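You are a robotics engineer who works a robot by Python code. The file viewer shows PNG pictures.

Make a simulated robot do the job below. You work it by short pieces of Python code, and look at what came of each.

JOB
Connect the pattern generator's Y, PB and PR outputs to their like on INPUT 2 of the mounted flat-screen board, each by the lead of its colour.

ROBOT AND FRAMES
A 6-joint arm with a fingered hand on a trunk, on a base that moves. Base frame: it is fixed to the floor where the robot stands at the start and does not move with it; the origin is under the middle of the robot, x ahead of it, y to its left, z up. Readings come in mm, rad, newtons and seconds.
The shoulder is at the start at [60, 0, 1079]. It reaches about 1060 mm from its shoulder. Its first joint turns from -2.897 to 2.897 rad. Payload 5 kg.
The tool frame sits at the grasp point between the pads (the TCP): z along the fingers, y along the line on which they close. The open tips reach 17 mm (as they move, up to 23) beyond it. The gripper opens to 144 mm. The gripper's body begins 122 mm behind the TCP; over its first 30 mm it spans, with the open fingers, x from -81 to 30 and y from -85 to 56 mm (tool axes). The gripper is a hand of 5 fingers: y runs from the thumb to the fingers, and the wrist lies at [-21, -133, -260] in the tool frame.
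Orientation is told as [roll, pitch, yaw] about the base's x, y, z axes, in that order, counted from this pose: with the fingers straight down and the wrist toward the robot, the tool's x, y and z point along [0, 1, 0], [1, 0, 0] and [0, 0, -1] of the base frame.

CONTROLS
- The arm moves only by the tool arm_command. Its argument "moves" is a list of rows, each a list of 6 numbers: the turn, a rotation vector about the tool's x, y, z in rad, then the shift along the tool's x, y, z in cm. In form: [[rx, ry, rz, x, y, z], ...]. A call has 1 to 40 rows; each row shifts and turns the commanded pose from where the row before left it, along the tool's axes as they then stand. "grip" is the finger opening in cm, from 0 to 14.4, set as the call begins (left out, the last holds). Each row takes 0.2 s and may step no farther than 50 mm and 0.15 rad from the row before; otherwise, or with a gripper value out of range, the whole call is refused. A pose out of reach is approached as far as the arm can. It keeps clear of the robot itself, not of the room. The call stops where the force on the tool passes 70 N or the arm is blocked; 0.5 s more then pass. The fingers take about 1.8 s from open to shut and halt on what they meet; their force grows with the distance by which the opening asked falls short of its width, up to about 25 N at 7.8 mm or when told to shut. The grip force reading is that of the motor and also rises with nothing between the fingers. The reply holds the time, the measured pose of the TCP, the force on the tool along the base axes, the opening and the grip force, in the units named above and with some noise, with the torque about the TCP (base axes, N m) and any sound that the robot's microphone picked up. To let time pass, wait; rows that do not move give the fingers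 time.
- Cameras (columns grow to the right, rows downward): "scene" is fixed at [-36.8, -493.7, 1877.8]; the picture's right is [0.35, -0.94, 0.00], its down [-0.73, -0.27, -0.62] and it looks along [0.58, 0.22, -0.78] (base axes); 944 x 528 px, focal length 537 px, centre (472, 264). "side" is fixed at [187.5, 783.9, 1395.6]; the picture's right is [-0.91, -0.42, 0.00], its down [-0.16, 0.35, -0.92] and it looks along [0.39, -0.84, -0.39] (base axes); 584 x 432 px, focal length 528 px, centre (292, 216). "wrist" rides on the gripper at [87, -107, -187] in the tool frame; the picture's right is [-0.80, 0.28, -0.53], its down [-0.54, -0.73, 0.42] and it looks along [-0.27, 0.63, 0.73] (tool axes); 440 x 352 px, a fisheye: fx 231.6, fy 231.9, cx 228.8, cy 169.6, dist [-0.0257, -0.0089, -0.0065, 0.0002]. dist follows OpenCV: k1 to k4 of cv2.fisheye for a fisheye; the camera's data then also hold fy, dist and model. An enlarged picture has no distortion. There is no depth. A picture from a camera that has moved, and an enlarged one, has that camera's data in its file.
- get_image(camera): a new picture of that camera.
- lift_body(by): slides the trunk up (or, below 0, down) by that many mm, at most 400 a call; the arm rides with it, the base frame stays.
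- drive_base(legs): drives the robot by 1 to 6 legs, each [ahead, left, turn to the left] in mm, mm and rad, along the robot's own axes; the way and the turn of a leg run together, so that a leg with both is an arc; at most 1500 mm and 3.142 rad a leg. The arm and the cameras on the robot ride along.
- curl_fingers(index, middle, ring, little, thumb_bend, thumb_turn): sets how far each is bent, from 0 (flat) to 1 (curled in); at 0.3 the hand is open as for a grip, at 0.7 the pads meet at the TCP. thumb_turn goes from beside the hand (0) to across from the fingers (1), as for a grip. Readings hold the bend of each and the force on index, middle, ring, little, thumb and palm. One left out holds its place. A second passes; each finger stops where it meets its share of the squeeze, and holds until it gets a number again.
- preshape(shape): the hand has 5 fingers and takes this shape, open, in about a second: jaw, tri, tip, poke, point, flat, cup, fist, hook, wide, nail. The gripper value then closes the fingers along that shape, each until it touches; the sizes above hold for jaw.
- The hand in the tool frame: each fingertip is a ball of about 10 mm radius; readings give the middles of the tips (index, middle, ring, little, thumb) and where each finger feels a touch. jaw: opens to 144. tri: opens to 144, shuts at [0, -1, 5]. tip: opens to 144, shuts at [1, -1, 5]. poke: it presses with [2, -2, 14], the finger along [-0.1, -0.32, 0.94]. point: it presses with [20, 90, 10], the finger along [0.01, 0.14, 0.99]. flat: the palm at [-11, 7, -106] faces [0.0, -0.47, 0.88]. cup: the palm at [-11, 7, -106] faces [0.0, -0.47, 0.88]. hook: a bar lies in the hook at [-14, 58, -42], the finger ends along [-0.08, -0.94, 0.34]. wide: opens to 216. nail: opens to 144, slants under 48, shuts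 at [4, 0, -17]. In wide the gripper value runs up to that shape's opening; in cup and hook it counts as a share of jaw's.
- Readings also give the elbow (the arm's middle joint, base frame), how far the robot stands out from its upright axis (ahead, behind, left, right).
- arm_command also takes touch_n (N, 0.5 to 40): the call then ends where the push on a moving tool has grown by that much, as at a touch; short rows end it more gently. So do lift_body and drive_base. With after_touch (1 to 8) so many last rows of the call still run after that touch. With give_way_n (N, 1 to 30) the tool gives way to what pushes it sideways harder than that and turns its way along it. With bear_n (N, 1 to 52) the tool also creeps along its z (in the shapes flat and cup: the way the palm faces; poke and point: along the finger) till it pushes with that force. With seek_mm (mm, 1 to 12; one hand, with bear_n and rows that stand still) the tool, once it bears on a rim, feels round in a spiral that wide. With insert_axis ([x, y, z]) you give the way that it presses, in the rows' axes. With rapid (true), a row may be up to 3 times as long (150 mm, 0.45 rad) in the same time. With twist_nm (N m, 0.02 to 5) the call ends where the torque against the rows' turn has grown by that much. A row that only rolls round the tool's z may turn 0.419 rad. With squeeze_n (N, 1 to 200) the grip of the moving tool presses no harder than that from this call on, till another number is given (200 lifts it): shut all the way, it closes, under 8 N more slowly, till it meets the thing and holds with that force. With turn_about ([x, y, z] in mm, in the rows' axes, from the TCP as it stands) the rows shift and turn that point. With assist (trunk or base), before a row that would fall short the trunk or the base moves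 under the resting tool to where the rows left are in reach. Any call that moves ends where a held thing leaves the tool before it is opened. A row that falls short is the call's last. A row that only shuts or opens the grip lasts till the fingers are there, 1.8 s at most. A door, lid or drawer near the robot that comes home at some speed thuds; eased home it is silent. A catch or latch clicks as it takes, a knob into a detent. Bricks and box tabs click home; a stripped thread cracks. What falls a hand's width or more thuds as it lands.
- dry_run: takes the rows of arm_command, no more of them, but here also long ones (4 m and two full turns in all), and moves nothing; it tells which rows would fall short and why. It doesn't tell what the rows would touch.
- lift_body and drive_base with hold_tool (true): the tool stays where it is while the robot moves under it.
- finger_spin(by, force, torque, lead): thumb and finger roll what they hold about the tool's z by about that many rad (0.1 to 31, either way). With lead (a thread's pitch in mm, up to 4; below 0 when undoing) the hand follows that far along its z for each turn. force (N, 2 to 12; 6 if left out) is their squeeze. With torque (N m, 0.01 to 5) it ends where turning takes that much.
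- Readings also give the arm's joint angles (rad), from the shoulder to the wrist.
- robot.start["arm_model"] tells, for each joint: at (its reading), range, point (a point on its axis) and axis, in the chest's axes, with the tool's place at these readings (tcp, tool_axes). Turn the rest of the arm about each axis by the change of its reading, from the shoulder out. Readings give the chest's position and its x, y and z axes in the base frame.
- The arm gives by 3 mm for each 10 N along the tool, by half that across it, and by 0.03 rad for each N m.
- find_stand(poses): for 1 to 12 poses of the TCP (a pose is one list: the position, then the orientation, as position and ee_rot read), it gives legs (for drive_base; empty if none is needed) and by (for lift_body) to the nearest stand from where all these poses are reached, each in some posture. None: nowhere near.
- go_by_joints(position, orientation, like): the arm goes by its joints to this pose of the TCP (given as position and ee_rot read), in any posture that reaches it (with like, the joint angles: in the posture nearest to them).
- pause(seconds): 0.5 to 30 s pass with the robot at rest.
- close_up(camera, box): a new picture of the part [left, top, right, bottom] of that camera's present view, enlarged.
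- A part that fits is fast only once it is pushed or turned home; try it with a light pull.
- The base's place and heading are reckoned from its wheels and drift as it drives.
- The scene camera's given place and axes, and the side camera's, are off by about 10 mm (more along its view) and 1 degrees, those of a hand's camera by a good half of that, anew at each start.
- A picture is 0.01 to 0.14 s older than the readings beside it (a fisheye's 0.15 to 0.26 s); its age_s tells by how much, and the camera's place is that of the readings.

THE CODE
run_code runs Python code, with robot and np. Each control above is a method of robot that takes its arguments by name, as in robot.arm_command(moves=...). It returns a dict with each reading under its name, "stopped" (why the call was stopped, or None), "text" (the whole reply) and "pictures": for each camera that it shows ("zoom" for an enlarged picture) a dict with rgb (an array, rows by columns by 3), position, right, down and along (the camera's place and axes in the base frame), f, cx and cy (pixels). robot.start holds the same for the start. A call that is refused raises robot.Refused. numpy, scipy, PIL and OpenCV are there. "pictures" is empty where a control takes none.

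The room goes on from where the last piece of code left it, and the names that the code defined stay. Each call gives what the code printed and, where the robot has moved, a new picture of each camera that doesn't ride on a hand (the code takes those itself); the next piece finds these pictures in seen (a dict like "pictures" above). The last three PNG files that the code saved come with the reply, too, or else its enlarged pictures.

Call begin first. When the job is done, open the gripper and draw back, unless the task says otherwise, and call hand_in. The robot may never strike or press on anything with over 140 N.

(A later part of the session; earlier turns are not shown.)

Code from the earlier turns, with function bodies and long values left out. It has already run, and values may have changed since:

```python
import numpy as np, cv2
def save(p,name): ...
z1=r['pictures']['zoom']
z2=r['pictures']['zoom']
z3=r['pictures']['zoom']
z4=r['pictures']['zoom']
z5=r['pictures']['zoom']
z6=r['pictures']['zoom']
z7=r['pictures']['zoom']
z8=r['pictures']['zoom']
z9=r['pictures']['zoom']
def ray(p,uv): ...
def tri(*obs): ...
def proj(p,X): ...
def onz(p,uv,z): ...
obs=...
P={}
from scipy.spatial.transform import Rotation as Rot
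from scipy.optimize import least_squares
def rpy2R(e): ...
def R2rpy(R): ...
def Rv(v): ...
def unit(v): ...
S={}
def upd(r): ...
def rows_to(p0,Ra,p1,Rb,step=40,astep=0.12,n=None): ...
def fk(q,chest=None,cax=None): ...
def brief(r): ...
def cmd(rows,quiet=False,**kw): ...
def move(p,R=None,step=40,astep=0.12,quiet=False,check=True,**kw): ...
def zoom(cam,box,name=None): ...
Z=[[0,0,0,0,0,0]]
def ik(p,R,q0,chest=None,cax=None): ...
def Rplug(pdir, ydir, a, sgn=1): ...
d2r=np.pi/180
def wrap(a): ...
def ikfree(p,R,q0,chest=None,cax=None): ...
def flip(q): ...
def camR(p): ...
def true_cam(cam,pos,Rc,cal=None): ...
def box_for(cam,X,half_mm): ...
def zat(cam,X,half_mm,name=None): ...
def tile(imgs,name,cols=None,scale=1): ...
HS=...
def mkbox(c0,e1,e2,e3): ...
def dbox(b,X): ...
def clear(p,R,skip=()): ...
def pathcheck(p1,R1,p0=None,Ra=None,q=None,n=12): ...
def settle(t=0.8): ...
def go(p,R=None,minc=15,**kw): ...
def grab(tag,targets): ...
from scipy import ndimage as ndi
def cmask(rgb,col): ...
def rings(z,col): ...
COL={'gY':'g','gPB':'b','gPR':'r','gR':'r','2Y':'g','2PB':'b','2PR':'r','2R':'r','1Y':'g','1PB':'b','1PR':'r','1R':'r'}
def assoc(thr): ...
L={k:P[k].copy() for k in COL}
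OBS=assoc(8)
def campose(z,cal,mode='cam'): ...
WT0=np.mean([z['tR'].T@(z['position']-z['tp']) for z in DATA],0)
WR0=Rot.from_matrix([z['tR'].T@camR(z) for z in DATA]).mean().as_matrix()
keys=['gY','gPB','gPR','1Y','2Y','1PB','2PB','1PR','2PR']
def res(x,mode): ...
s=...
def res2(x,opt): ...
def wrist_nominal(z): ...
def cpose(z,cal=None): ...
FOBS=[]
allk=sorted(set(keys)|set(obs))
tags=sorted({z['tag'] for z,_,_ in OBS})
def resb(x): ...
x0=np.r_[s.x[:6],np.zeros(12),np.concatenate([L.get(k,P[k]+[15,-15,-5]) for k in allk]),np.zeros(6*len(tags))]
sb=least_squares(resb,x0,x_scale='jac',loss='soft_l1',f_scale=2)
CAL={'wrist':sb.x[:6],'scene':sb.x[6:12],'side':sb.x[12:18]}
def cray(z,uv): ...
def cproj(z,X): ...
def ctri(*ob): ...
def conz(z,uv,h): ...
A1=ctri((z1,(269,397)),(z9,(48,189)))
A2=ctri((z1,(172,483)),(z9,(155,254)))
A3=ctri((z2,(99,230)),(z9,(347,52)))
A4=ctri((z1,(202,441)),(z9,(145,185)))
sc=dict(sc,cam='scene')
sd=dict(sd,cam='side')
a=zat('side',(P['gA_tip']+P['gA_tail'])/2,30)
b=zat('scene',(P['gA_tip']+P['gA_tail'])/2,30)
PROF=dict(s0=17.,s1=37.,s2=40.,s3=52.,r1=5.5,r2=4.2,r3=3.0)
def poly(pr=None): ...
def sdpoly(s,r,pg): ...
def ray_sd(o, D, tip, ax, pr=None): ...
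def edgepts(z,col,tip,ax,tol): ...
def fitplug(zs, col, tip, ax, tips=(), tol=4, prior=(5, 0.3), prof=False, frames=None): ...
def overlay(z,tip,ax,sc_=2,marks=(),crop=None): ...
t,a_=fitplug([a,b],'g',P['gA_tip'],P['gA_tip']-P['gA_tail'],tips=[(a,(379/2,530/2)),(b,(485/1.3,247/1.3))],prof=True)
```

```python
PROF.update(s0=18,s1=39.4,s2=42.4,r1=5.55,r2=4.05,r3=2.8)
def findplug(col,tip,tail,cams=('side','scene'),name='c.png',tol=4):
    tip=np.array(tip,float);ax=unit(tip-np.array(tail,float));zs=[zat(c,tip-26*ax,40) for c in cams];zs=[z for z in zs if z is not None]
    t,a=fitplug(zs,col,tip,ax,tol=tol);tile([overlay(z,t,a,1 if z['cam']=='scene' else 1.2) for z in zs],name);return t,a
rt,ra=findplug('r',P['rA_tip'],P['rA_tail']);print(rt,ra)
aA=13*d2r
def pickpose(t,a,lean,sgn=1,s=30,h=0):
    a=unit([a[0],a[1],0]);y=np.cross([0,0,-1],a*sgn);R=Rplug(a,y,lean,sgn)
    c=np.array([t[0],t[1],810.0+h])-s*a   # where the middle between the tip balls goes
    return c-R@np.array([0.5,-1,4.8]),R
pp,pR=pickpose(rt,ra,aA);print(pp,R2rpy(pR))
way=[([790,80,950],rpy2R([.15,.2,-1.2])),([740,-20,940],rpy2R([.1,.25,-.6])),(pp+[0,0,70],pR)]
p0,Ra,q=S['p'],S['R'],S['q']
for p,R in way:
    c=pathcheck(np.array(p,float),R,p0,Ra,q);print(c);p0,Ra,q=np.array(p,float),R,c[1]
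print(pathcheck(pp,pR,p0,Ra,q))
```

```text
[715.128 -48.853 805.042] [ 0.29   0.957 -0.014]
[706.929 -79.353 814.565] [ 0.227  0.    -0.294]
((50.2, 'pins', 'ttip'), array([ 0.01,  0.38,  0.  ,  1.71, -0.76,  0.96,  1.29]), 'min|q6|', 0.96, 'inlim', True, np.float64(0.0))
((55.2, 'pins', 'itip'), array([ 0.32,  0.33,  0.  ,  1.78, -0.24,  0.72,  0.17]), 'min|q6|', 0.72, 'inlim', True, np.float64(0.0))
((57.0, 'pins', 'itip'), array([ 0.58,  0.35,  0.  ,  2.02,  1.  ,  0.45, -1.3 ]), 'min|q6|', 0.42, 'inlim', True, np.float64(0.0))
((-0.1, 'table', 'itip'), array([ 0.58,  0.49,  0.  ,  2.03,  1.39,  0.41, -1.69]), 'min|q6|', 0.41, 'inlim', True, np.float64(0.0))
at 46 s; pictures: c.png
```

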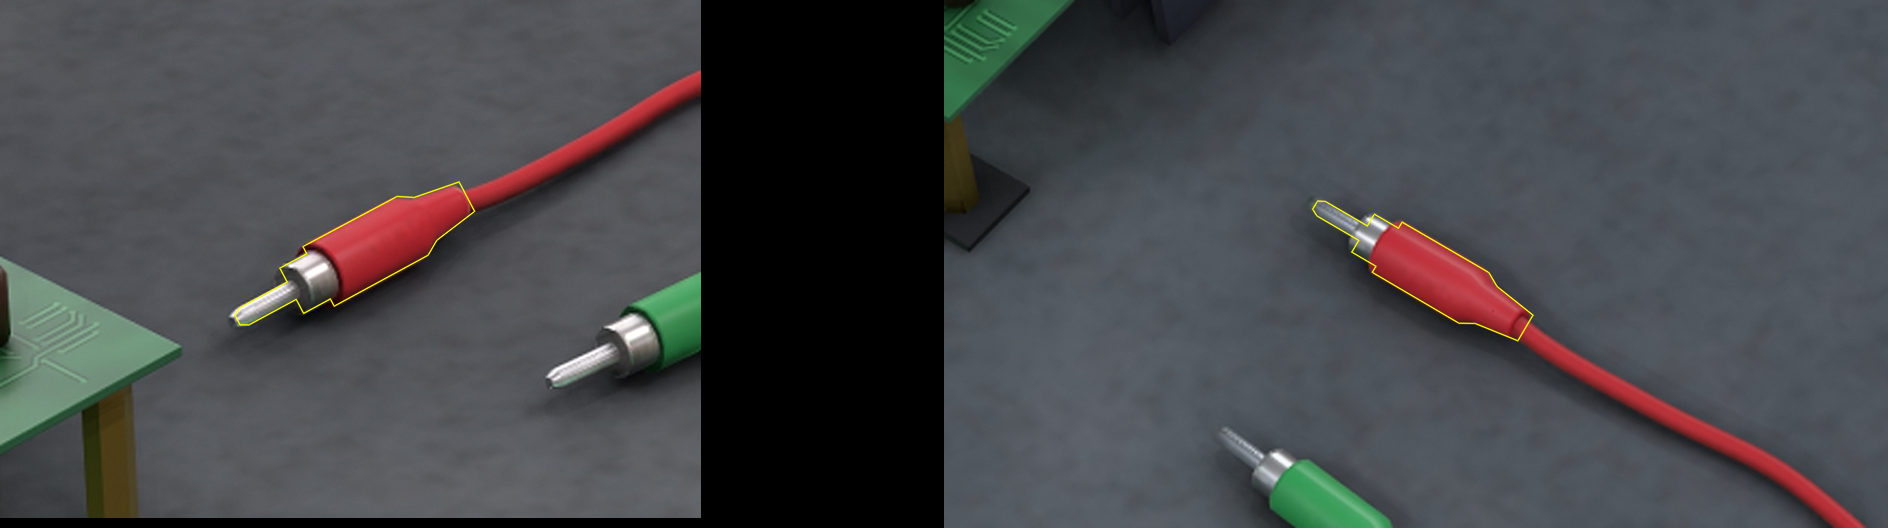

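```python
PROF.update(s0=18.5,s1=40,s2=43,s3=52.7)
for p,R in way: go(p,R)
r=cmd(Z*3,grip=2.4);print(r['fingertips'])
go(pp+[0,0,15],pR,minc=10,step=15)
a=zat('wrist',rt-26*ra,35);b=zat('side',rt-26*ra+[0,0,25],60)
tile([overlay(a,rt,ra,1.6,marks=[S['p']+S['R']@np.array(S['r']['fingertips'][i]) for i in (0,4)]),overlay(b,rt,ra,1.6,marks=[S['p']+S['R']@np.array(S['r']['fingertips'][i]) for i in (0,4)])],'a.png')
```

```text
t 48.6 stop None p [789.9  79.8 949.9] rpy [ 0.154  0.2   -1.199] F [0.9 1.  0.2] T [ 0.    0.03 -0.03] gap 14.0 gf 0.1 ff [0.0, 0.0, 0.1, 0.1, 0.0, 0.1]
t 51.0 stop None p [740.1 -20.6 939.7] rpy [ 0.096  0.252 -0.597] F [-0.6  0.  -0.8] T [-0.04  0.    0.01] gap 14.0 gf 0.1 ff [0.0, 0.0, 0.0, 0.1, 0.0, 0.1]
t 53.2 stop None p [705.7 -78.4 883.7] rpy [ 0.228  0.001 -0.298] F [0.3 0.6 0.2] T [-0.01  0.    0.  ] gap 14.0 gf 0.0 ff [0.0, 0.1, 0.0, 0.1, 0.1, 0.1]
t 54.1 stop None p [705.7 -78.3 883.7] rpy [ 0.228  0.001 -0.298] F [ 0.7 -0.6  0.2] T [ 0.01  0.   -0.01] gap 24.7 gf 0.1 ff [0.1, 0.1, 0.1, 0.0, 0.1, 0.0]
[[0.5, 21.7, 5.6], [-11.8, -5.3, -66.2], [-34.5, -9.5, -78.8], [-51.4, -12.8, -88.5], [0.6, -23.1, 3.9]]
t 56.8 stop None p [708.5 -79.6 829.7] rpy [ 0.229  0.002 -0.288] F [-0.1 -0.2 -0.9] T [-0.03 -0.01 -0.05] gap 24.7 gf 0.0 ff [0.0, 0.1, 0.0, 0.1, 0.0, 0.0]
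at 57 s; pictures: scene, side, a.png
```

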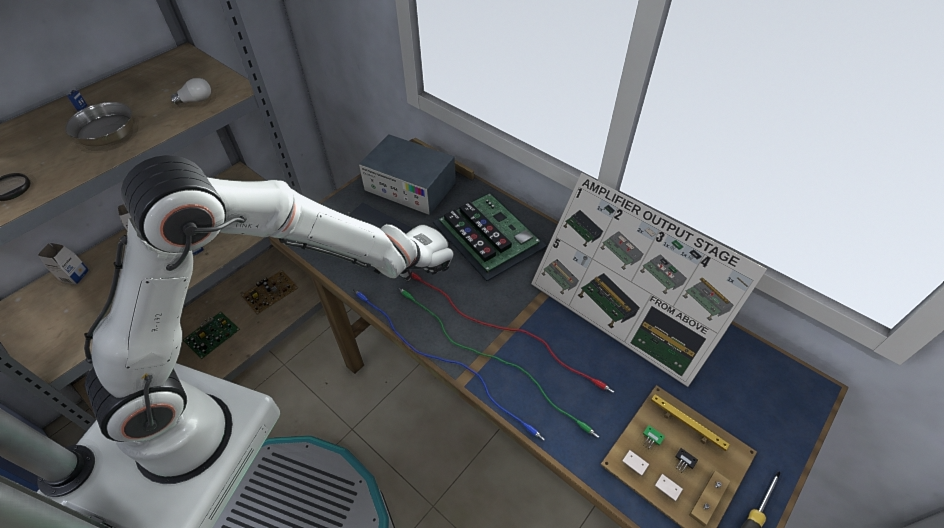

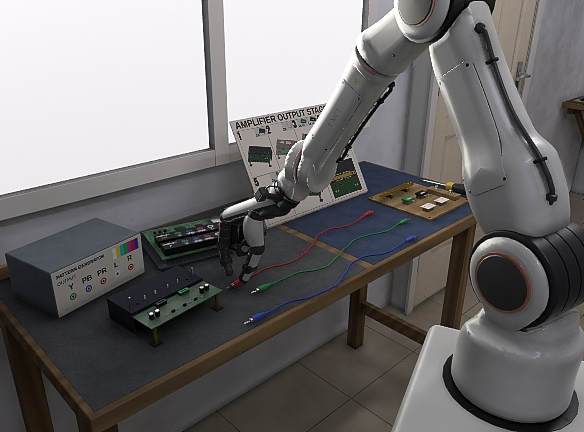

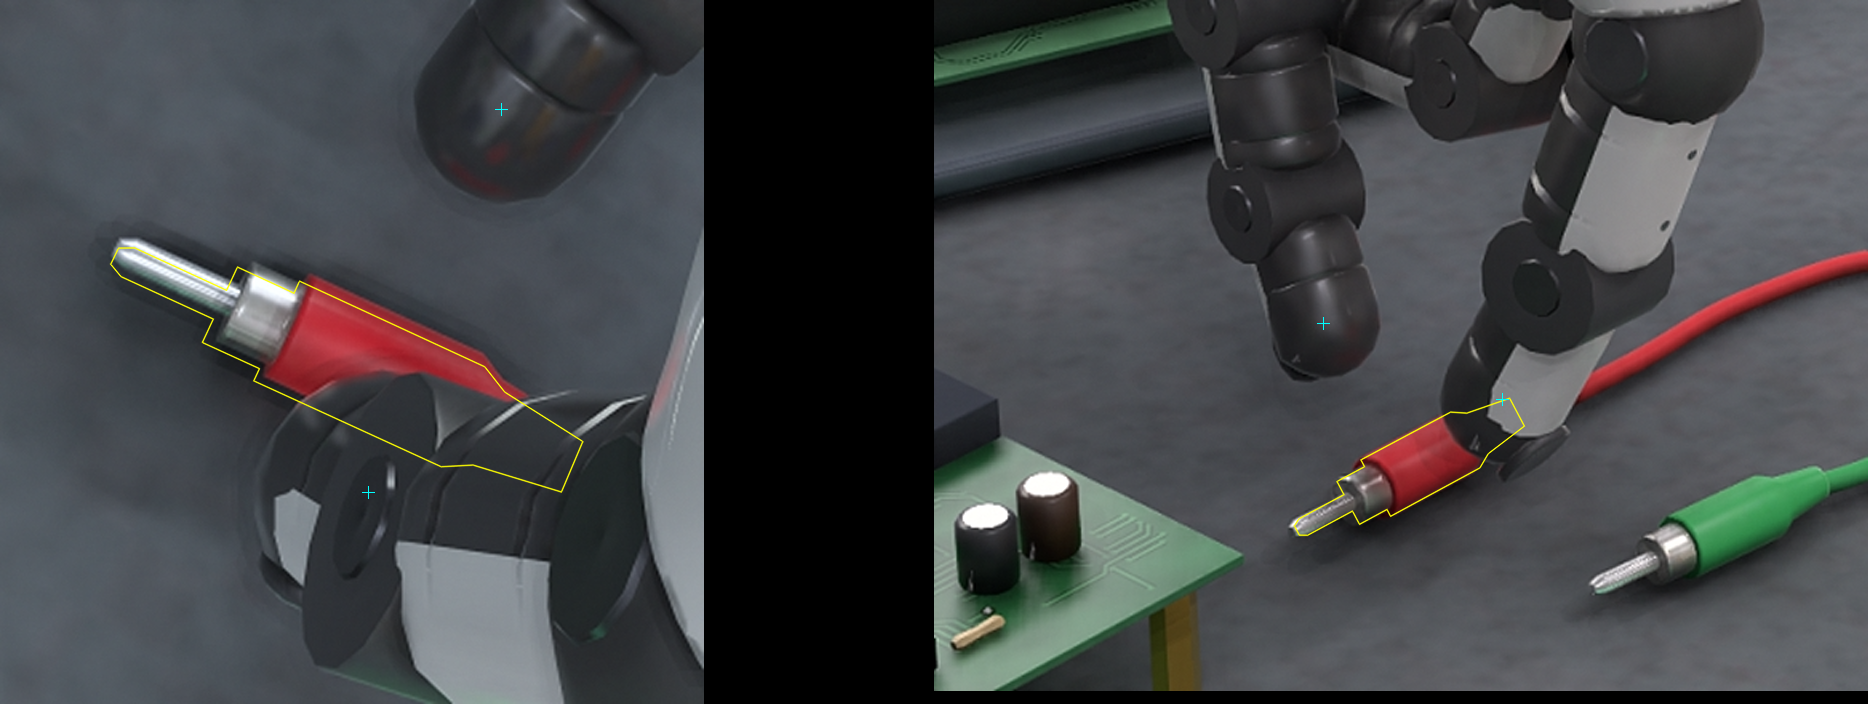

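```python
def rel(d,step=10,quiet=False,**kw):
    d=np.array(d,float);n=max(1,int(np.ceil(np.linalg.norm(d)/step)))
    return cmd([[0,0,0]+[float(v) for v in S['R'].T@d/n/10]]*n,quiet=quiet,**kw)
r=rel([-.5,0,-11],step=4)
r=rel([0,0,-9],step=1,touch_n=2.5);print(r['text'])
settle();brief(S['r'])
def tipsW(): return [S['p']+S['R']@np.array(S['r']['fingertips'][i]) for i in (0,4)]
print(tipsW())
a=zat('wrist',rt-26*ra,35);b=zat('side',rt-26*ra+[0,0,15],45)
tile([overlay(a,rt,ra,1.6,marks=tipsW()),overlay(b,rt,ra,1.6,marks=tipsW())],'a.png')
```

```text
t 57.8 stop None p [705.3 -79.5 818.5] rpy [ 0.229  0.002 -0.288] F [ 0.3 -1.  -0.3] T [0.03 0.02 0.  ] gap 24.7 gf 0.1 ff [0.0, 0.1, 0.1, 0.0, 0.0, 0.1]
t 59.1 stop stopped in row 4: the force on the tool changed by as much as was asked; the commanded pose now lies on the row's line, as far along as the tool got p [707.4 -79.1 817.8] rpy [ 0.229  0.002 -0.288] F [ 0.4  0.1 -0.1] T [0.   0.01 0.  ] gap 24.6 gf 0.1 ff [0.0, 0.0, 0.0, 0.0, 0.3, 0.0]
time_s: 59.1
position: [707.4, -79.1, 817.8]
ee_rot: [0.229, 0.002, -0.288]
wrist_force: [0.4, 0.1, -0.1]
torque: [0.0, 0.01, 0.0]
finger_gap: 24.6
grip_force: 0.1
shape: tip
bend: [0.63, 0.93, 0.95, 0.96, 0.63, 1.0]
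finger forces: [0.0, 0.0, 0.0, 0.0, 0.3, 0.0]
fingertips: [[0.5, 21.7, 5.6], [-11.8, -5.3, -66.2], [-34.5, -9.5, -78.8], [-51.4, -12.8, -88.5], [0.6, -23.1, 3.9]]
joint angles: [0.569, 0.482, 0.0, 2.023, 1.356, 0.405, -1.653]
elbow: [325.9, 33.7, 1373.9]
joints allow a turn about the tool's z of: [0.175, -1.745]
trunk travel left (down, up): [-488.0, 102.0]
robot x, y, heading: [98.4, 140.3, -0.003]
stands out: [669.0, 319.0, 319.0, 335.0]
chest position: [98.5, 139.3, 1079.3]
chest axes: [[1.0, -0.0023, -0.001], [0.0023, 1.0, 0.0004], [0.001, -0.0004, 1.0]]
stopped in row 4: the force on the tool changed by as much as was asked; the commanded pose now lies on the row's line, as far along as the tool got
t 59.9 stop None p [707.5 -79.  817.8] rpy [ 0.229  0.001 -0.291] F [-0.3 -1.3  1. ] T [-0.02 -0.01  0.03] gap 24.6 gf 0.0 ff [0.0, 0.0, 0.0, 0.0, 0.2, 0.0]
[array([728.787, -83.54 , 812.438]), array([685.789, -70.963, 814.161])]
at 60 s; pictures: scene, side, a.png
```

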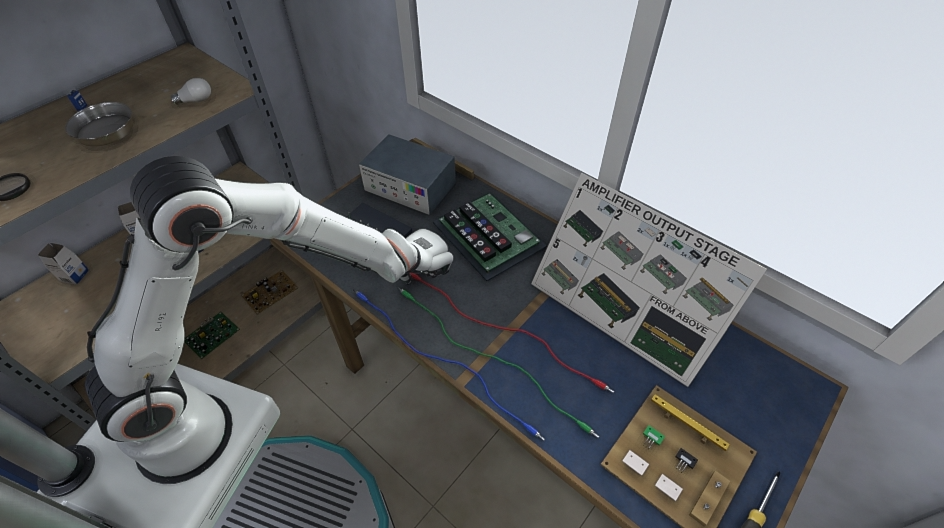

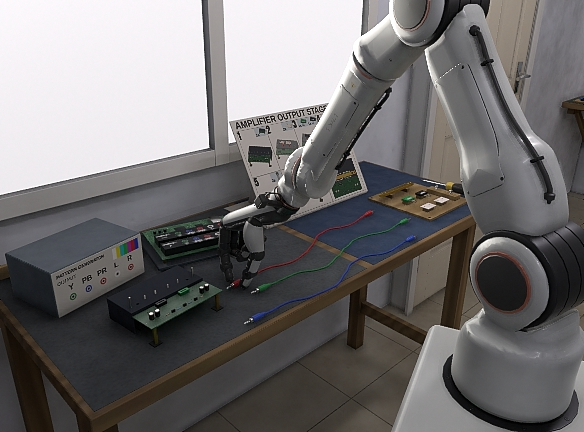

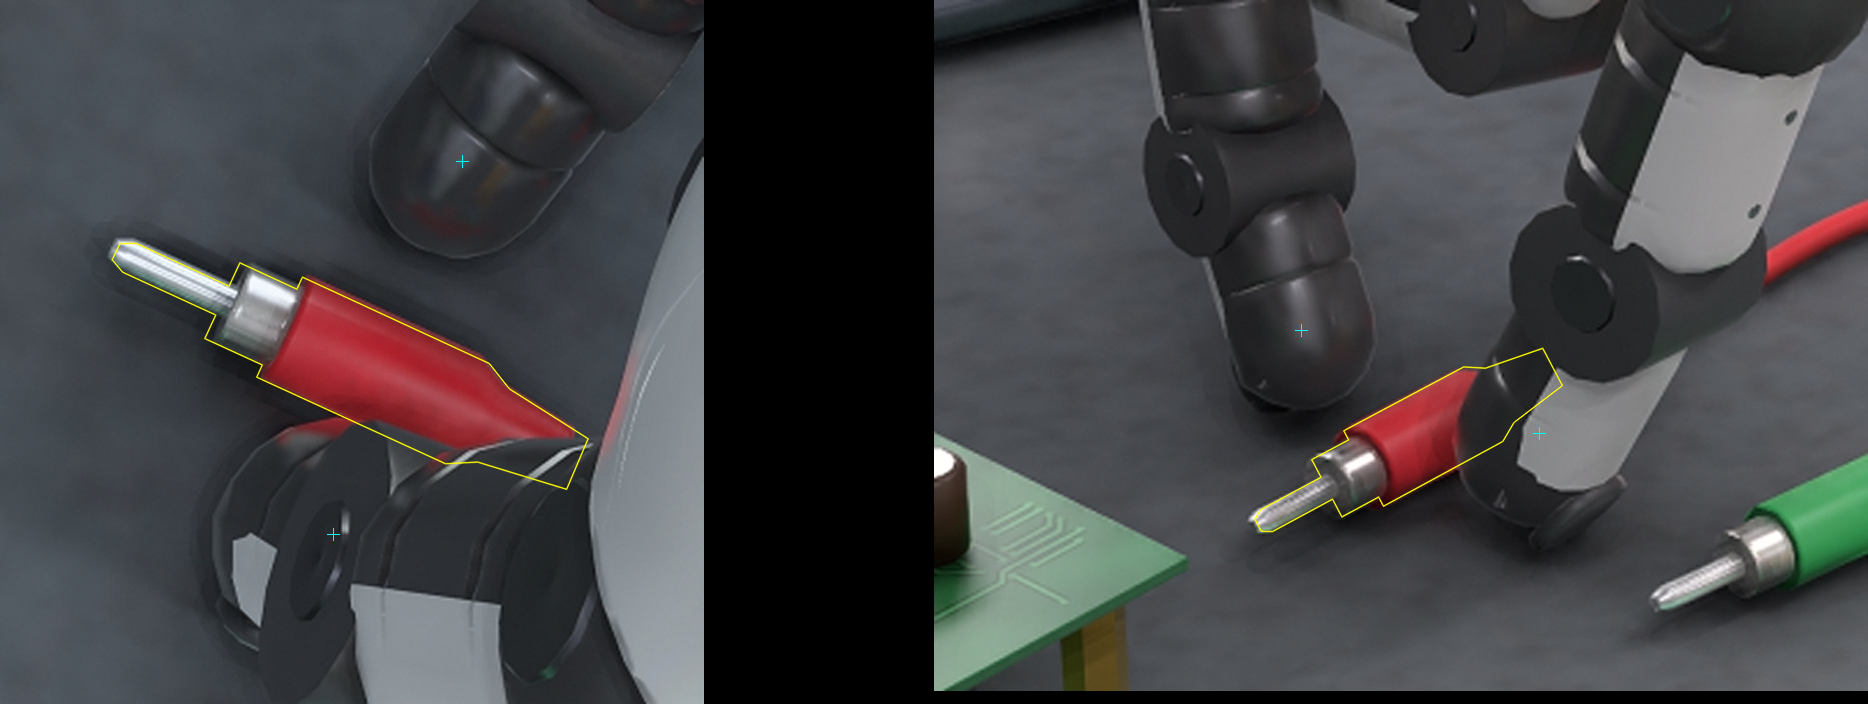

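```python
go(S['p']+[0,0,110],pR,minc=-5)
r=upd(robot.preshape(shape='nail'));print(r['fingertips'],r['finger_gap'])
ims=[]
for g in [4.8,3.0,2.1,1.1]:
    r=cmd(Z*4,grip=g);settle(.5);print(g,S['r']['finger_gap'],S['r']['bend'],S['r']['fingertips'])
    b=zat('side',S['p']+[0,0,25],55);ims.append(overlay(b,None,None,1.3,marks=tipsW()+[S['p']]))
tile(ims,'a.png',cols=2)
a=zat('wrist',S['p'],45);tile([overlay(a,None,None,1.6,marks=tipsW()+[S['p']])],'b.png')
```

```text
t 61.8 stop None p [706.9 -78.5 927.7] rpy [ 0.224 -0.002 -0.295] F [-2.  -1.  -0.7] T [0.01 0.   0.  ] gap 24.6 gf 0.0 ff [0.1, 0.1, 0.0, 0.0, 0.1, 0.0]
[[0.7, 80.7, 3.7], [-11.8, -5.3, -66.2], [-34.5, -9.5, -78.8], [-51.4, -12.8, -88.5], [-0.1, -81.7, 2.4]] 135.9
t 65.4 stop None p [706.9 -78.5 927.7] rpy [ 0.224 -0.002 -0.295] F [-0.6 -1.   0.7] T [-0.01 -0.01 -0.04] gap 49.1 gf 0.1 ff [0.0, 0.0, 0.0, 0.0, 0.0, 0.0]
4.8 45.7 [0.66, 0.93, 0.95, 0.96, 0.48, 1.0] [[1.6, 34.0, -15.6], [-12.2, -5.8, -66.0], [-35.4, -9.9, -78.5], [-52.5, -11.8, -87.3], [1.7, -35.7, -17.8]]
t 67.8 stop None p [706.9 -78.5 927.7] rpy [ 0.224 -0.002 -0.295] F [0.7 0.9 0.1] T [-0.01 -0.05 -0.02] gap 29.2 gf 0.1 ff [0.1, 0.1, 0.0, 0.0, 0.0, 0.0]
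3.0 29.2 [0.71, 0.93, 0.95, 0.96, 0.48, 1.0] [[2.7, 25.3, -15.6], [-12.3, -6.7, -67.6], [-34.8, -10.1, -78.8], [-52.5, -12.1, -88.1], [3.3, -25.8, -17.6]]
t 69.8 stop None p [706.9 -78.5 927.7] rpy [ 0.224 -0.002 -0.295] F [-0.1  0.3 -0.2] T [0.   0.   0.02] gap 19.6 gf 0.0 ff [0.0, 0.0, 0.0, 0.0, 0.1, 0.0]
2.1 19.6 [0.72, 0.93, 0.95, 0.96, 0.48, 1.0] [[3.9, 20.9, -16.8], [-12.2, -5.2, -66.8], [-35.1, -10.6, -78.4], [-50.3, -11.4, -86.6], [2.7, -22.3, -17.7]]
t 71.9 stop None p [706.9 -78.5 927.7] rpy [ 0.224 -0.002 -0.295] F [-0.3  0.5  0.4] T [-0.01  0.   -0.03] gap 10.6 gf 0.1 ff [0.1, 0.0, 0.0, 0.1, 0.0, 0.0]
1.1 10.6 [0.73, 0.93, 0.95, 0.96, 0.52, 1.0] [[4.5, 16.1, -16.0], [-12.2, -5.2, -66.8], [-35.1, -10.6, -78.4], [-50.3, -11.4, -86.6], [3.1, -17.4, -18.0]]
at 72 s; pictures: scene, side, a.png, b.png
```

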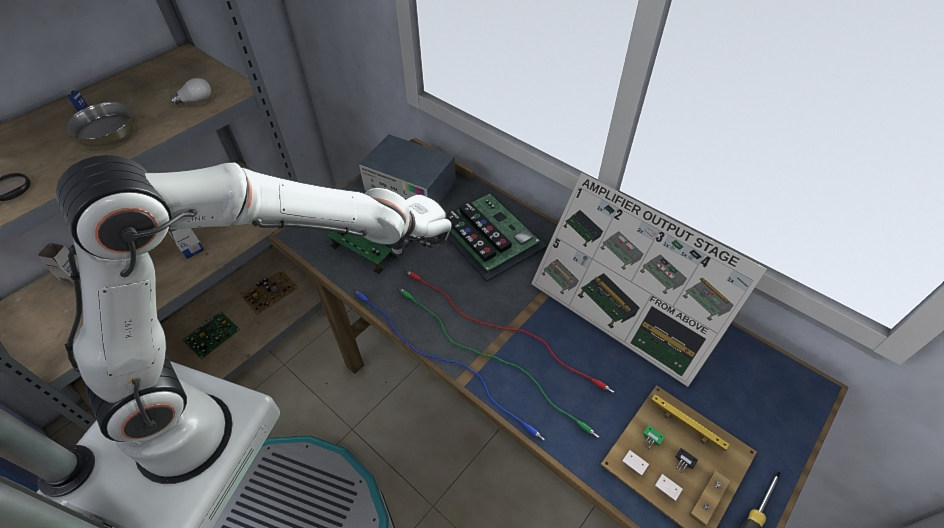

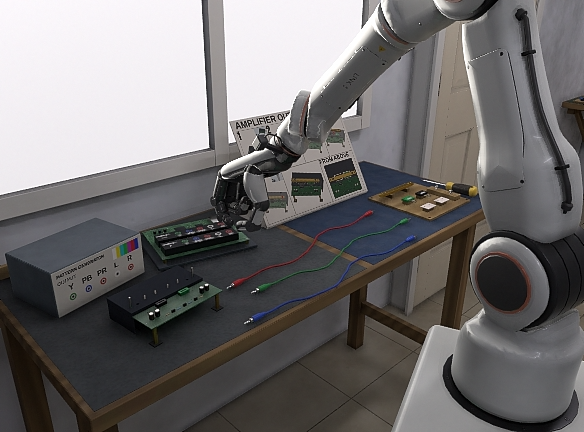

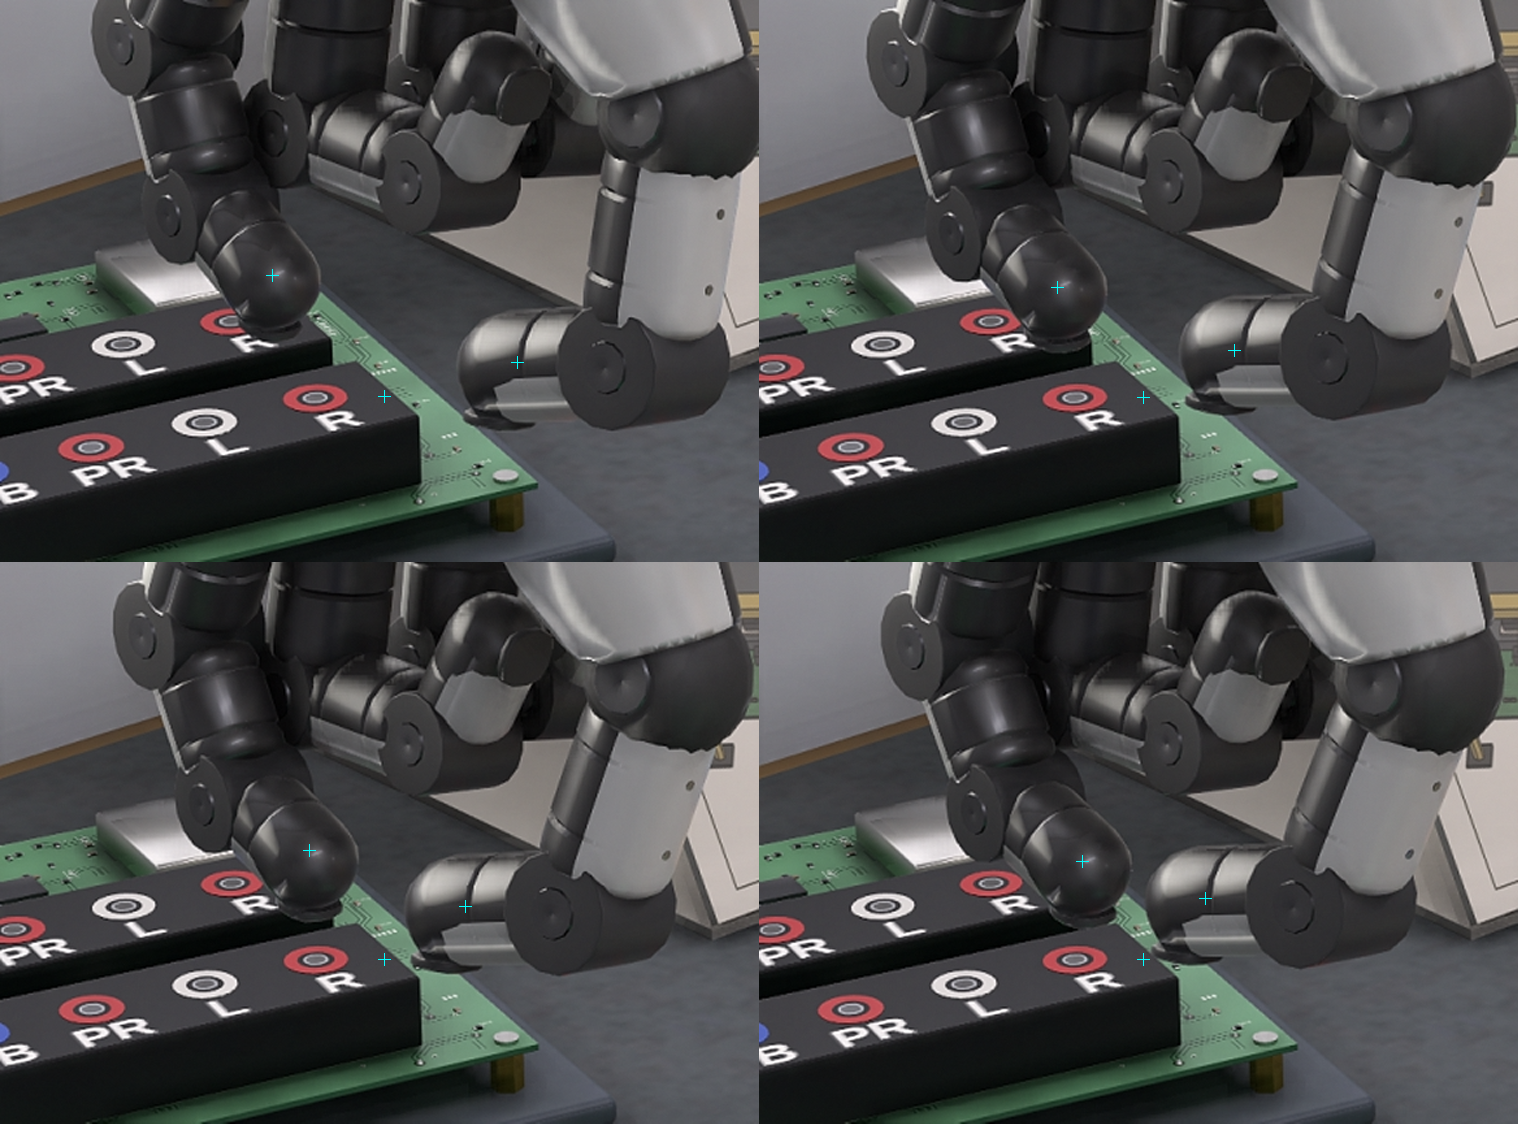

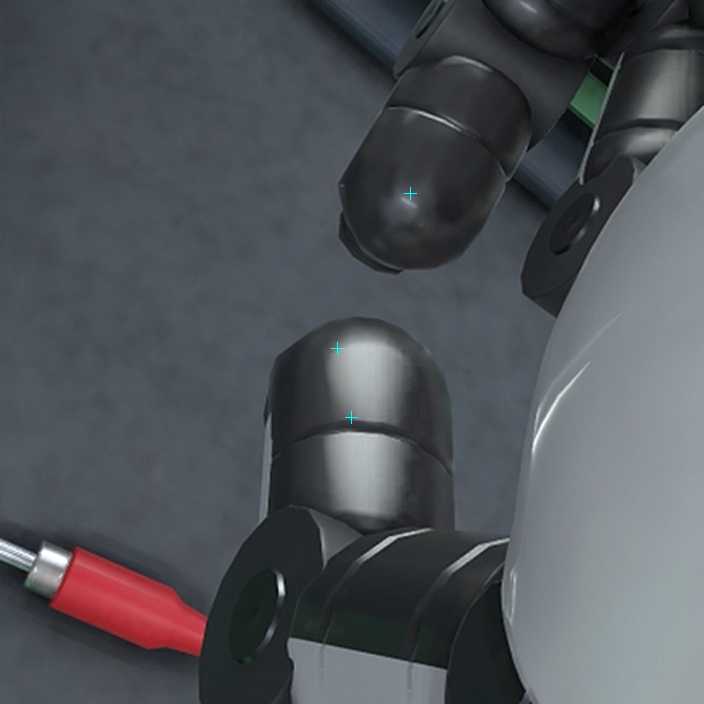

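```python
HS_tip=HS.copy()
HS_nail=HS.copy();HS_nail[0]=[4,17,-16,12.5];HS_nail[1]=[6,36,-31,12];HS_nail[2]=[9,52,-58,13];HS_nail[4]=[3,-18,-17.5,13];HS_nail[5]=[3,-43,-28,13];HS_nail[6]=[5,-50,-68,19]
HS=HS_nail
def pickpose(t,a,lean,sgn=1,s=30,zc=814.0):
    a=unit([a[0],a[1],0]);y=np.cross([0,0,-1],a*sgn);R=Rplug(a,y,lean,sgn)
    c=np.array([t[0],t[1],zc])-s*a
    ft=np.array(S['r']['fingertips']);m=(ft[0]+ft[4])/2
    return c-R@m,R
r=cmd(Z*4,grip=2.3);settle(.5);print(S['r']['fingertips'])
pp,pR=pickpose(rt,ra,2*d2r);print(pp,pathcheck(pp,pR))
go(pp+[0,0,40],pR);go(pp+[0,0,5],pR,minc=2,step=12)
r=rel([0,0,-10],step=1,touch_n=3);settle();brief(S['r']);print(tipsW())
def look(t,a,name='a.png',hw=35,hs=45,marks=None):
    zw=zat('wrist',t-26*a,hw);zs=zat('side',t-26*a+[0,0,10],hs);mk=tipsW() if marks is None else marks
    tile([overlay(zw,t,a,1.6,marks=mk),overlay(zs,t,a,1.6,marks=mk)],name);return zw,zs
look(rt,ra);
```

```text
t 73.8 stop None p [706.9 -78.5 927.7] rpy [ 0.224 -0.002 -0.295] F [-0.7 -0.4  0.1] T [ 0.01  0.02 -0.03] gap 20.4 gf 0.1 ff [0.1, 0.0, 0.0, 0.0, 0.1, 0.0]
[[4.3, 22.5, -16.4], [-12.2, -5.2, -66.8], [-35.1, -10.6, -78.4], [-50.3, -11.4, -86.6], [2.9, -22.0, -18.2]]
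[705.319 -80.356 796.585] ((0.2, 'table', 'itip'), array([ 0.47,  0.48,  0.  ,  2.07,  1.83,  0.17, -2.04]), 'min|q6|', 0.17, 'inlim', True, np.float64(0.0))
t 76.3 stop None p [705.9 -81.  836. ] rpy [ 0.035  0.004 -0.292] F [ 0.2 -1.5 -0.2] T [ 0.01 -0.02  0.04] gap 20.4 gf 0.0 ff [0.1, 0.0, 0.0, 0.1, 0.0, 0.0]
t 78.1 stop None p [704.8 -79.1 801.8] rpy [ 0.033 -0.005 -0.293] F [-0.2  1.1  0.4] T [0.02 0.   0.  ] gap 20.4 gf 0.1 ff [0.0, 0.1, 0.1, 0.1, 0.1, 0.1]
t 80.3 stop stopped in row 8: the force on the tool changed by as much as was asked; the commanded pose now lies on the row's line, as far along as the tool got p [705.2 -78.9 796.4] rpy [ 0.033 -0.003 -0.296] F [0.7 0.8 5.4] T [ 0.05  0.22 -0.03] gap 23.1 gf 0.1 ff [0.0, 0.0, 0.1, 0.0, 5.3, 0.0]
t 81.1 stop None p [704.7 -78.7 796.3] rpy [ 0.031 -0.001 -0.295] F [-0.8  0.6  6.1] T [ 0.09  0.34 -0.03] gap 23.1 gf 0.0 ff [0.0, 0.1, 0.0, 0.1, 6.0, 0.0]
[array([727.314, -81.611, 812.848]), array([683.58 , -69.382, 813.271])]
at 81 s; pictures: scene, side, a.png
```

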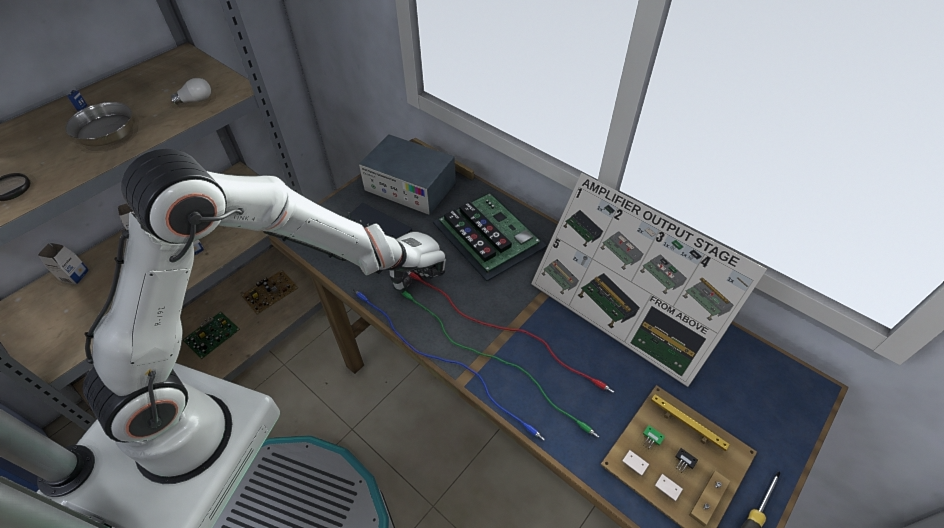

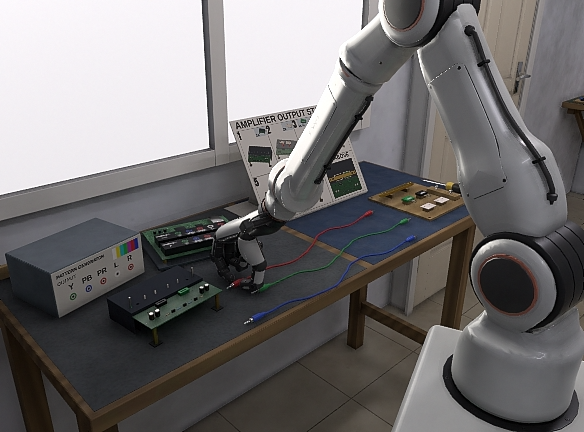

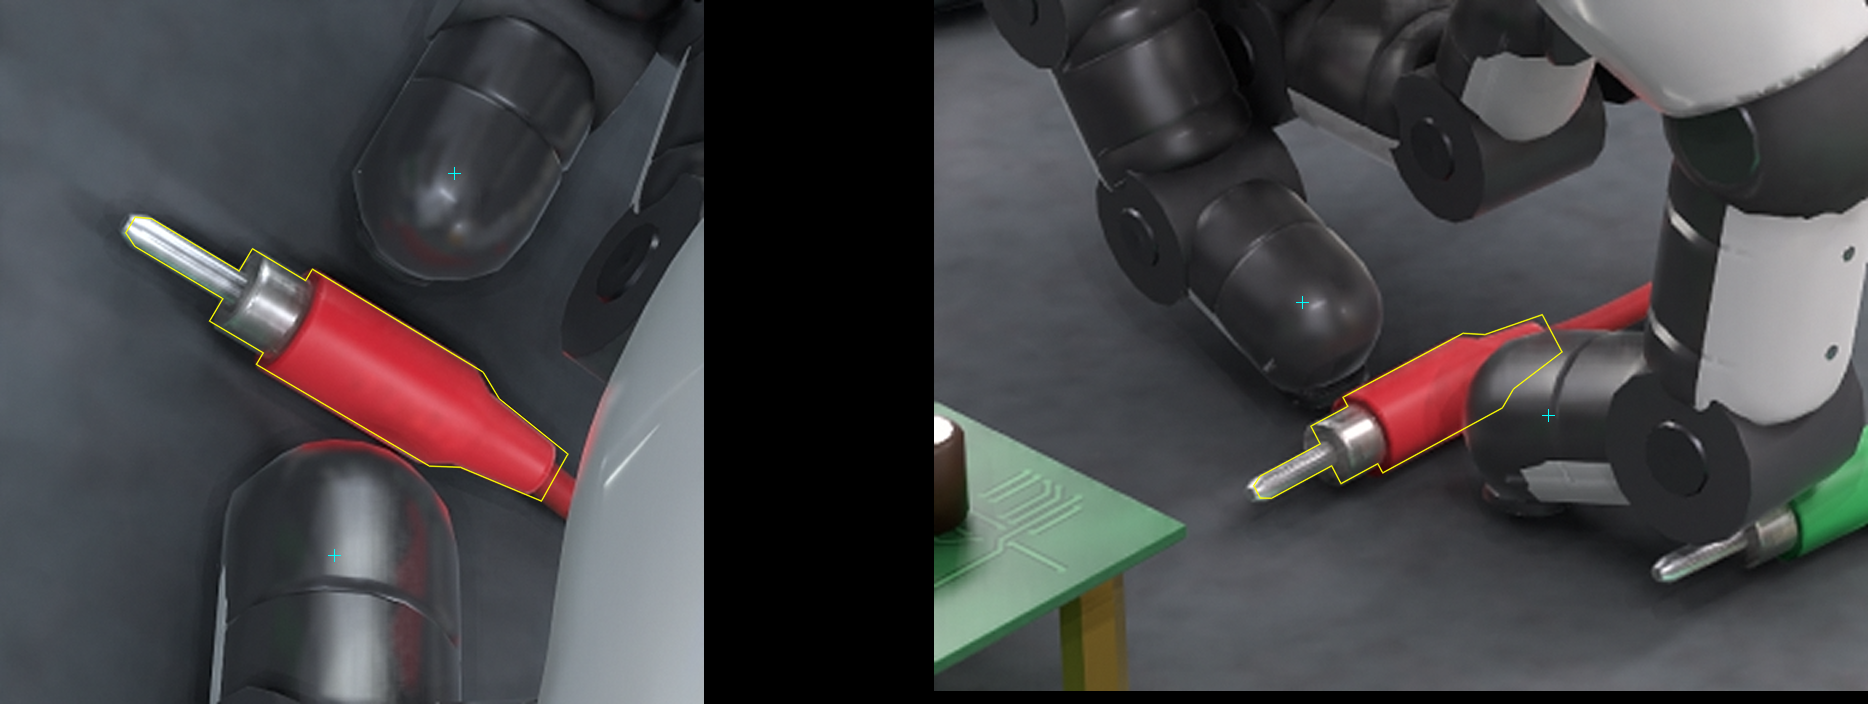

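```python
print(S['r']['text'])
r=rel([0,0,3],step=3)
r=cmd(Z*3,grip=1.6);settle(.5);print(S['r']['finger_gap'],S['r']['fingertips'])
r=rel([0,0,-7],step=.7,touch_n=2);settle();print(S['r']['text']);print(tipsW())
look(rt,ra,hs=60);
```

```text
time_s: 81.1
position: [704.7, -78.7, 796.3]
ee_rot: [0.031, -0.001, -0.295]
wrist_force: [-0.8, 0.6, 6.1]
mean force: [0.57, 0.35, 5.91]
torque: [0.09, 0.34, -0.03]
finger_gap: 23.1
grip_force: 0.0
shape: nail
bend: [0.72, 0.93, 0.95, 0.96, 0.49, 1.0]
finger forces: [0.0, 0.1, 0.0, 0.1, 6.0, 0.0]
fingertips: [[4.3, 22.5, -16.4], [-12.2, -5.2, -66.8], [-35.1, -10.6, -78.4], [-50.3, -11.4, -86.6], [3.3, -22.9, -16.9]]
touch: [-, -, -, -, [-3.4, -50.6, -15.1]]
joint angles: [0.468, 0.48, 0.0, 2.072, 1.852, 0.159, -2.056]
elbow: [333.8, 50.6, 1375.7]
trunk travel left (down, up): [-488.0, 102.0]
robot x, y, heading: [98.3, 140.3, -0.003]
stands out: [688.0, 319.0, 319.0, 319.0]
chest position: [98.2, 139.5, 1079.4]
chest axes: [[1.0, -0.0023, -0.0007], [0.0023, 1.0, 0.0002], [0.0007, -0.0002, 1.0]]
t 81.7 stop None p [705.1 -79.9 797.8] rpy [ 0.033 -0.004 -0.295] F [-0.2  0.5  0.8] T [0.07 0.   0.01] gap 23.5 gf 0.3 ff [0.0, 0.0, 0.0, 0.0, 0.0, 0.0]
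t 82.9 stop None p [704.  -81.2 799.2] rpy [ 0.034 -0.005 -0.294] F [0.3 0.  0.4] T [-0.02 -0.01  0.01] gap 15.5 gf 0.1 ff [0.1, 0.1, 0.1, 0.1, 0.0, 0.0]
15.4 [[3.6, 18.0, -16.5], [-11.6, -5.1, -67.2], [-34.7, -10.0, -78.5], [-52.3, -12.2, -87.8], [3.1, -18.8, -16.8]]
t 85.0 stop stopped in row 5: the force on the tool changed by as much as was asked; the commanded pose now lies on the row's line, as far along as the tool got p [705.1 -79.5 797.2] rpy [ 0.033 -0.002 -0.292] F [-0.1 -0.2  2.4] T [-0.01  0.09  0.01] gap 16.0 gf 0.1 ff [0.0, 0.1, 0.0, 0.0, 1.7, 0.1]
time_s: 85.8
position: [705.2, -79.6, 797.3]
ee_rot: [0.032, -0.004, -0.294]
wrist_force: [0.7, 0.6, 1.1]
mean force: [0.32, -0.31, 1.68]
torque: [0.04, 0.07, 0.02]
finger_gap: 15.8
grip_force: 0.0
shape: nail
bend: [0.73, 0.93, 0.95, 0.96, 0.51, 1.0]
finger forces: [0.0, 0.1, 0.0, 0.0, 1.6, 0.1]
fingertips: [[3.6, 18.0, -16.5], [-11.6, -5.1, -67.2], [-34.7, -10.0, -78.5], [-52.3, -12.2, -87.8], [2.6, -19.8, -17.0]]
touch: [-, -, -, -, [-1.3, -52.7, -14.0]]
joint angles: [0.469, 0.48, 0.0, 2.07, 1.859, 0.164, -2.068]
elbow: [333.1, 49.6, 1378.9]
trunk travel left (down, up): [-488.0, 102.0]
robot x, y, heading: [98.4, 140.3, -0.003]
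stands out: [686.0, 319.0, 319.0, 319.0]
chest position: [98.5, 139.4, 1079.4]
chest axes: [[1.0, -0.0023, -0.0009], [0.0023, 1.0, 0.0003], [0.0009, -0.0003, 1.0]]
[array([723.254, -81.858, 813.979]), array([686.78 , -71.876, 814.295])]
at 86 s; pictures: scene, side, a.png
```

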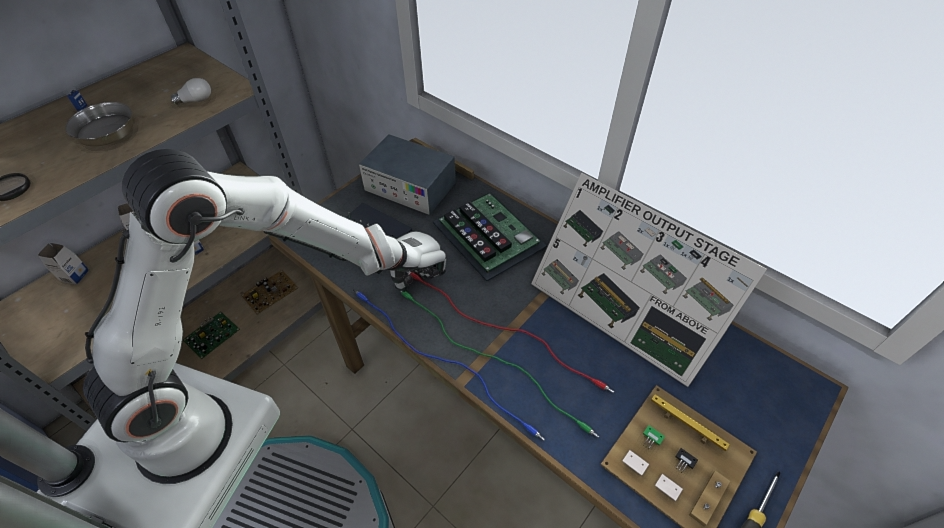

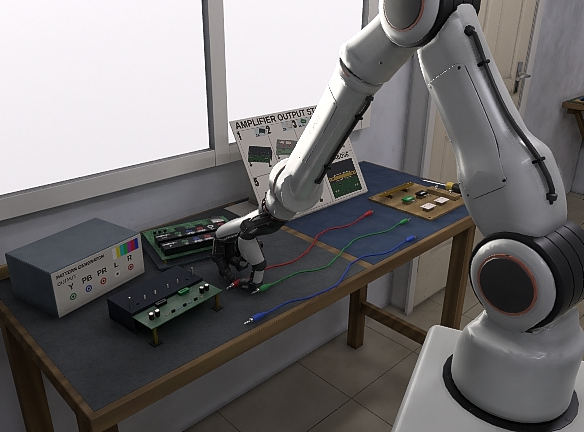

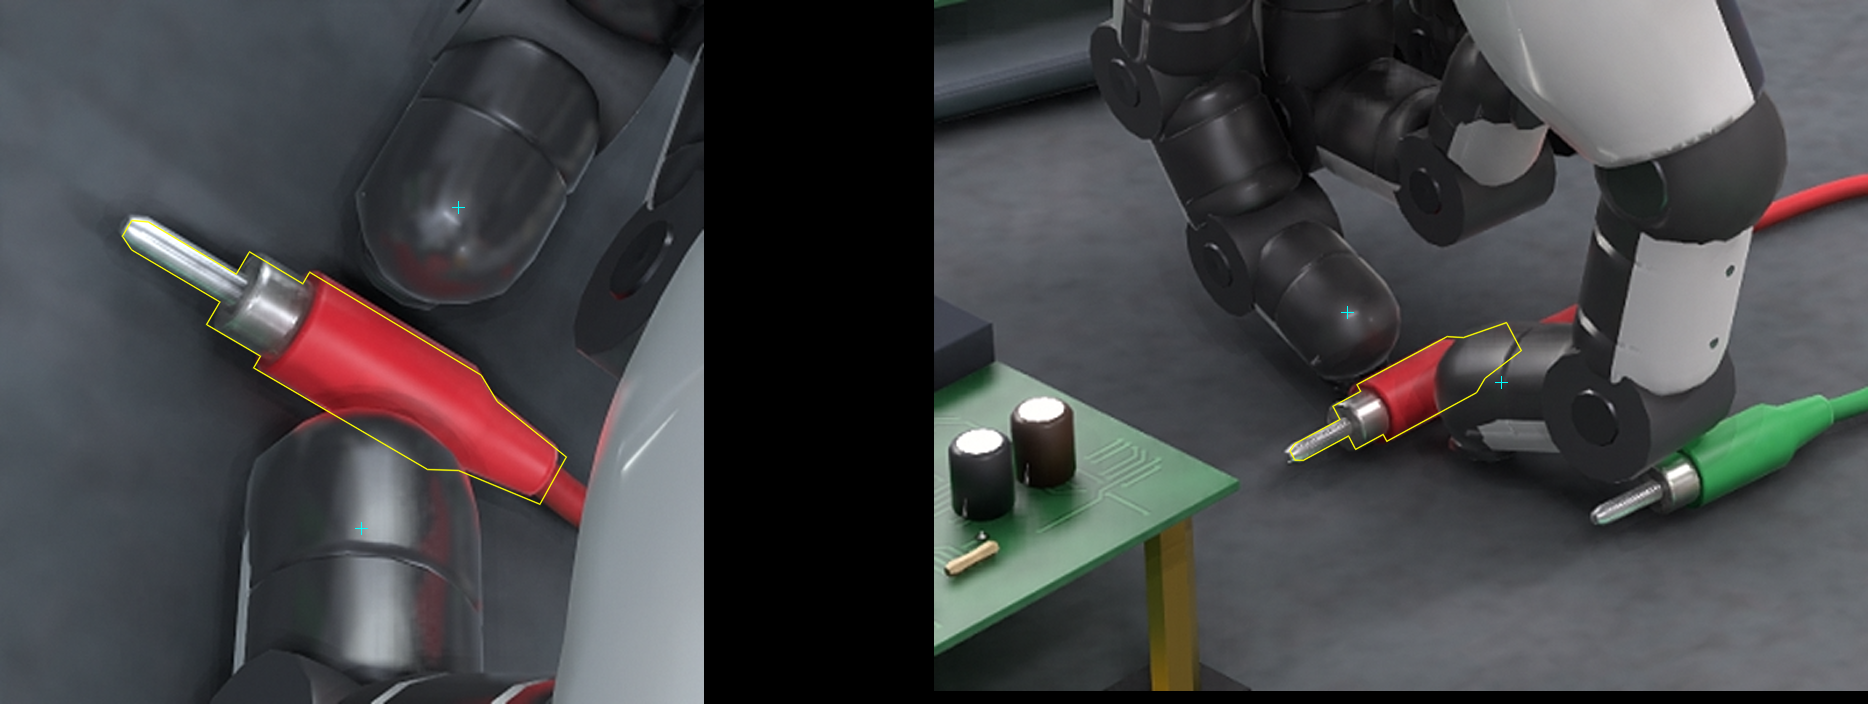

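```python
def txt(r=None):
    r=r or S['r']
    print(' | '.join(l for l in r['text'].split('\n') if l.split(':')[0] not in ('joint angles','elbow','trunk travel left (down, up)','robot x, y, heading','stands out','chest position','chest axes','shape','bend',"joints allow a turn about the tool's z of")))
r=cmd(Z*4,grip=0,squeeze_n=6);txt()
r=cmd(Z*4,grip=0,squeeze_n=6,quiet=True);txt()
r=rel([0,0,16],step=4);settle();txt()
zw,zs=look(rt+[0,0,16],ra)
def inhand(col,t,a,zs,name='a.png',tol=4,tips=(),marks=()):
    t,a=fitplug(zs,col,t,a,tol=tol,tips=tips)
    tile([overlay(z,t,a,1.6,marks=marks) for z in zs],name)
    print('world',t,a,' tool',S['R'].T@(t-S['p']),S['R'].T@a);return t,a
t,a=inhand('r',rt+[0,0,16],ra,[zw,zs])
```

```text
t 87.7 stop None p [705.3 -80.8 797.4] rpy [ 0.032 -0.006 -0.294] F [-1.5 -0.3 -0.6] T [ 0.04 -0.01  0.  ] gap 4.8 gf 5.7 ff [4.4, 0.0, 0.0, 0.0, 5.1, 0.0]
time_s: 87.7 | position: [705.3, -80.8, 797.4] | ee_rot: [0.032, -0.006, -0.294] | wrist_force: [-1.5, -0.3, -0.6] | mean force: [0.04, -0.09, 0.84] | torque: [0.04, -0.01, 0.0] | finger_gap: 4.8 | grip_force: 5.7 | finger forces: [4.4, 0.0, 0.0, 0.0, 5.1, 0.0] | fingertips: [[5.2, 12.4, -16.5], [-11.8, -5.5, -82.2], [-34.6, -8.7, -91.1], [-52.4, -8.7, -98.8], [2.9, -13.5, -18.5]] | touch: [[0.2, 3.8, -9.1], -, -, -, [-0.3, -5.7, -8.4]]
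time_s: 88.6 | position: [705.3, -80.8, 797.4] | ee_rot: [0.032, -0.006, -0.294] | wrist_force: [-0.8, 0.9, 0.0] | mean force: [-0.07, 0.11, -0.05] | torque: [-0.01, -0.02, -0.05] | finger_gap: 4.8 | grip_force: 5.6 | finger forces: [4.2, 0.1, 0.1, 0.0, 5.1, 0.1] | fingertips: [[5.2, 12.4, -16.5], [-12.2, -3.5, -82.8], [-34.5, -6.0, -93.1], [-52.8, -7.1, -99.5], [2.9, -13.5, -18.5]] | touch: [[-0.2, 3.5, -8.7], -, -, -, [0.4, -5.6, -9.1]]
t 89.8 stop None p [705.5 -79.5 813.2] rpy [ 0.032 -0.004 -0.291] F [-0.3 -0.2 -0.5] T [-0.01 -0.01  0.03] gap 4.8 gf 5.9 ff [3.9, 0.0, 0.0, 0.0, 4.4, 0.0]
time_s: 90.6 | position: [705.5, -79.5, 812.9] | ee_rot: [0.034, -0.006, -0.293] | wrist_force: [0.4, -1.0, 0.0] | mean force: [-0.07, 0.03, -0.05] | torque: [-0.03, 0.01, -0.01] | finger_gap: 4.8 | grip_force: 5.5 | finger forces: [3.9, 0.1, 0.0, 0.0, 4.3, 0.0] | fingertips: [[5.2, 12.4, -16.5], [-12.2, -3.5, -82.8], [-34.5, -6.0, -93.1], [-52.8, -7.1, -99.5], [2.9, -13.5, -18.5]] | touch: [[0.2, 4.4, -8.4], -, -, -, [0.0, -6.7, -8.6]]
world [715.018 -50.2   814.694] [ 0.329  0.909 -0.254]  tool [30.844  0.66  -0.742] [0.956 0.051 0.287]
at 91 s; pictures: scene, side, a.png
```

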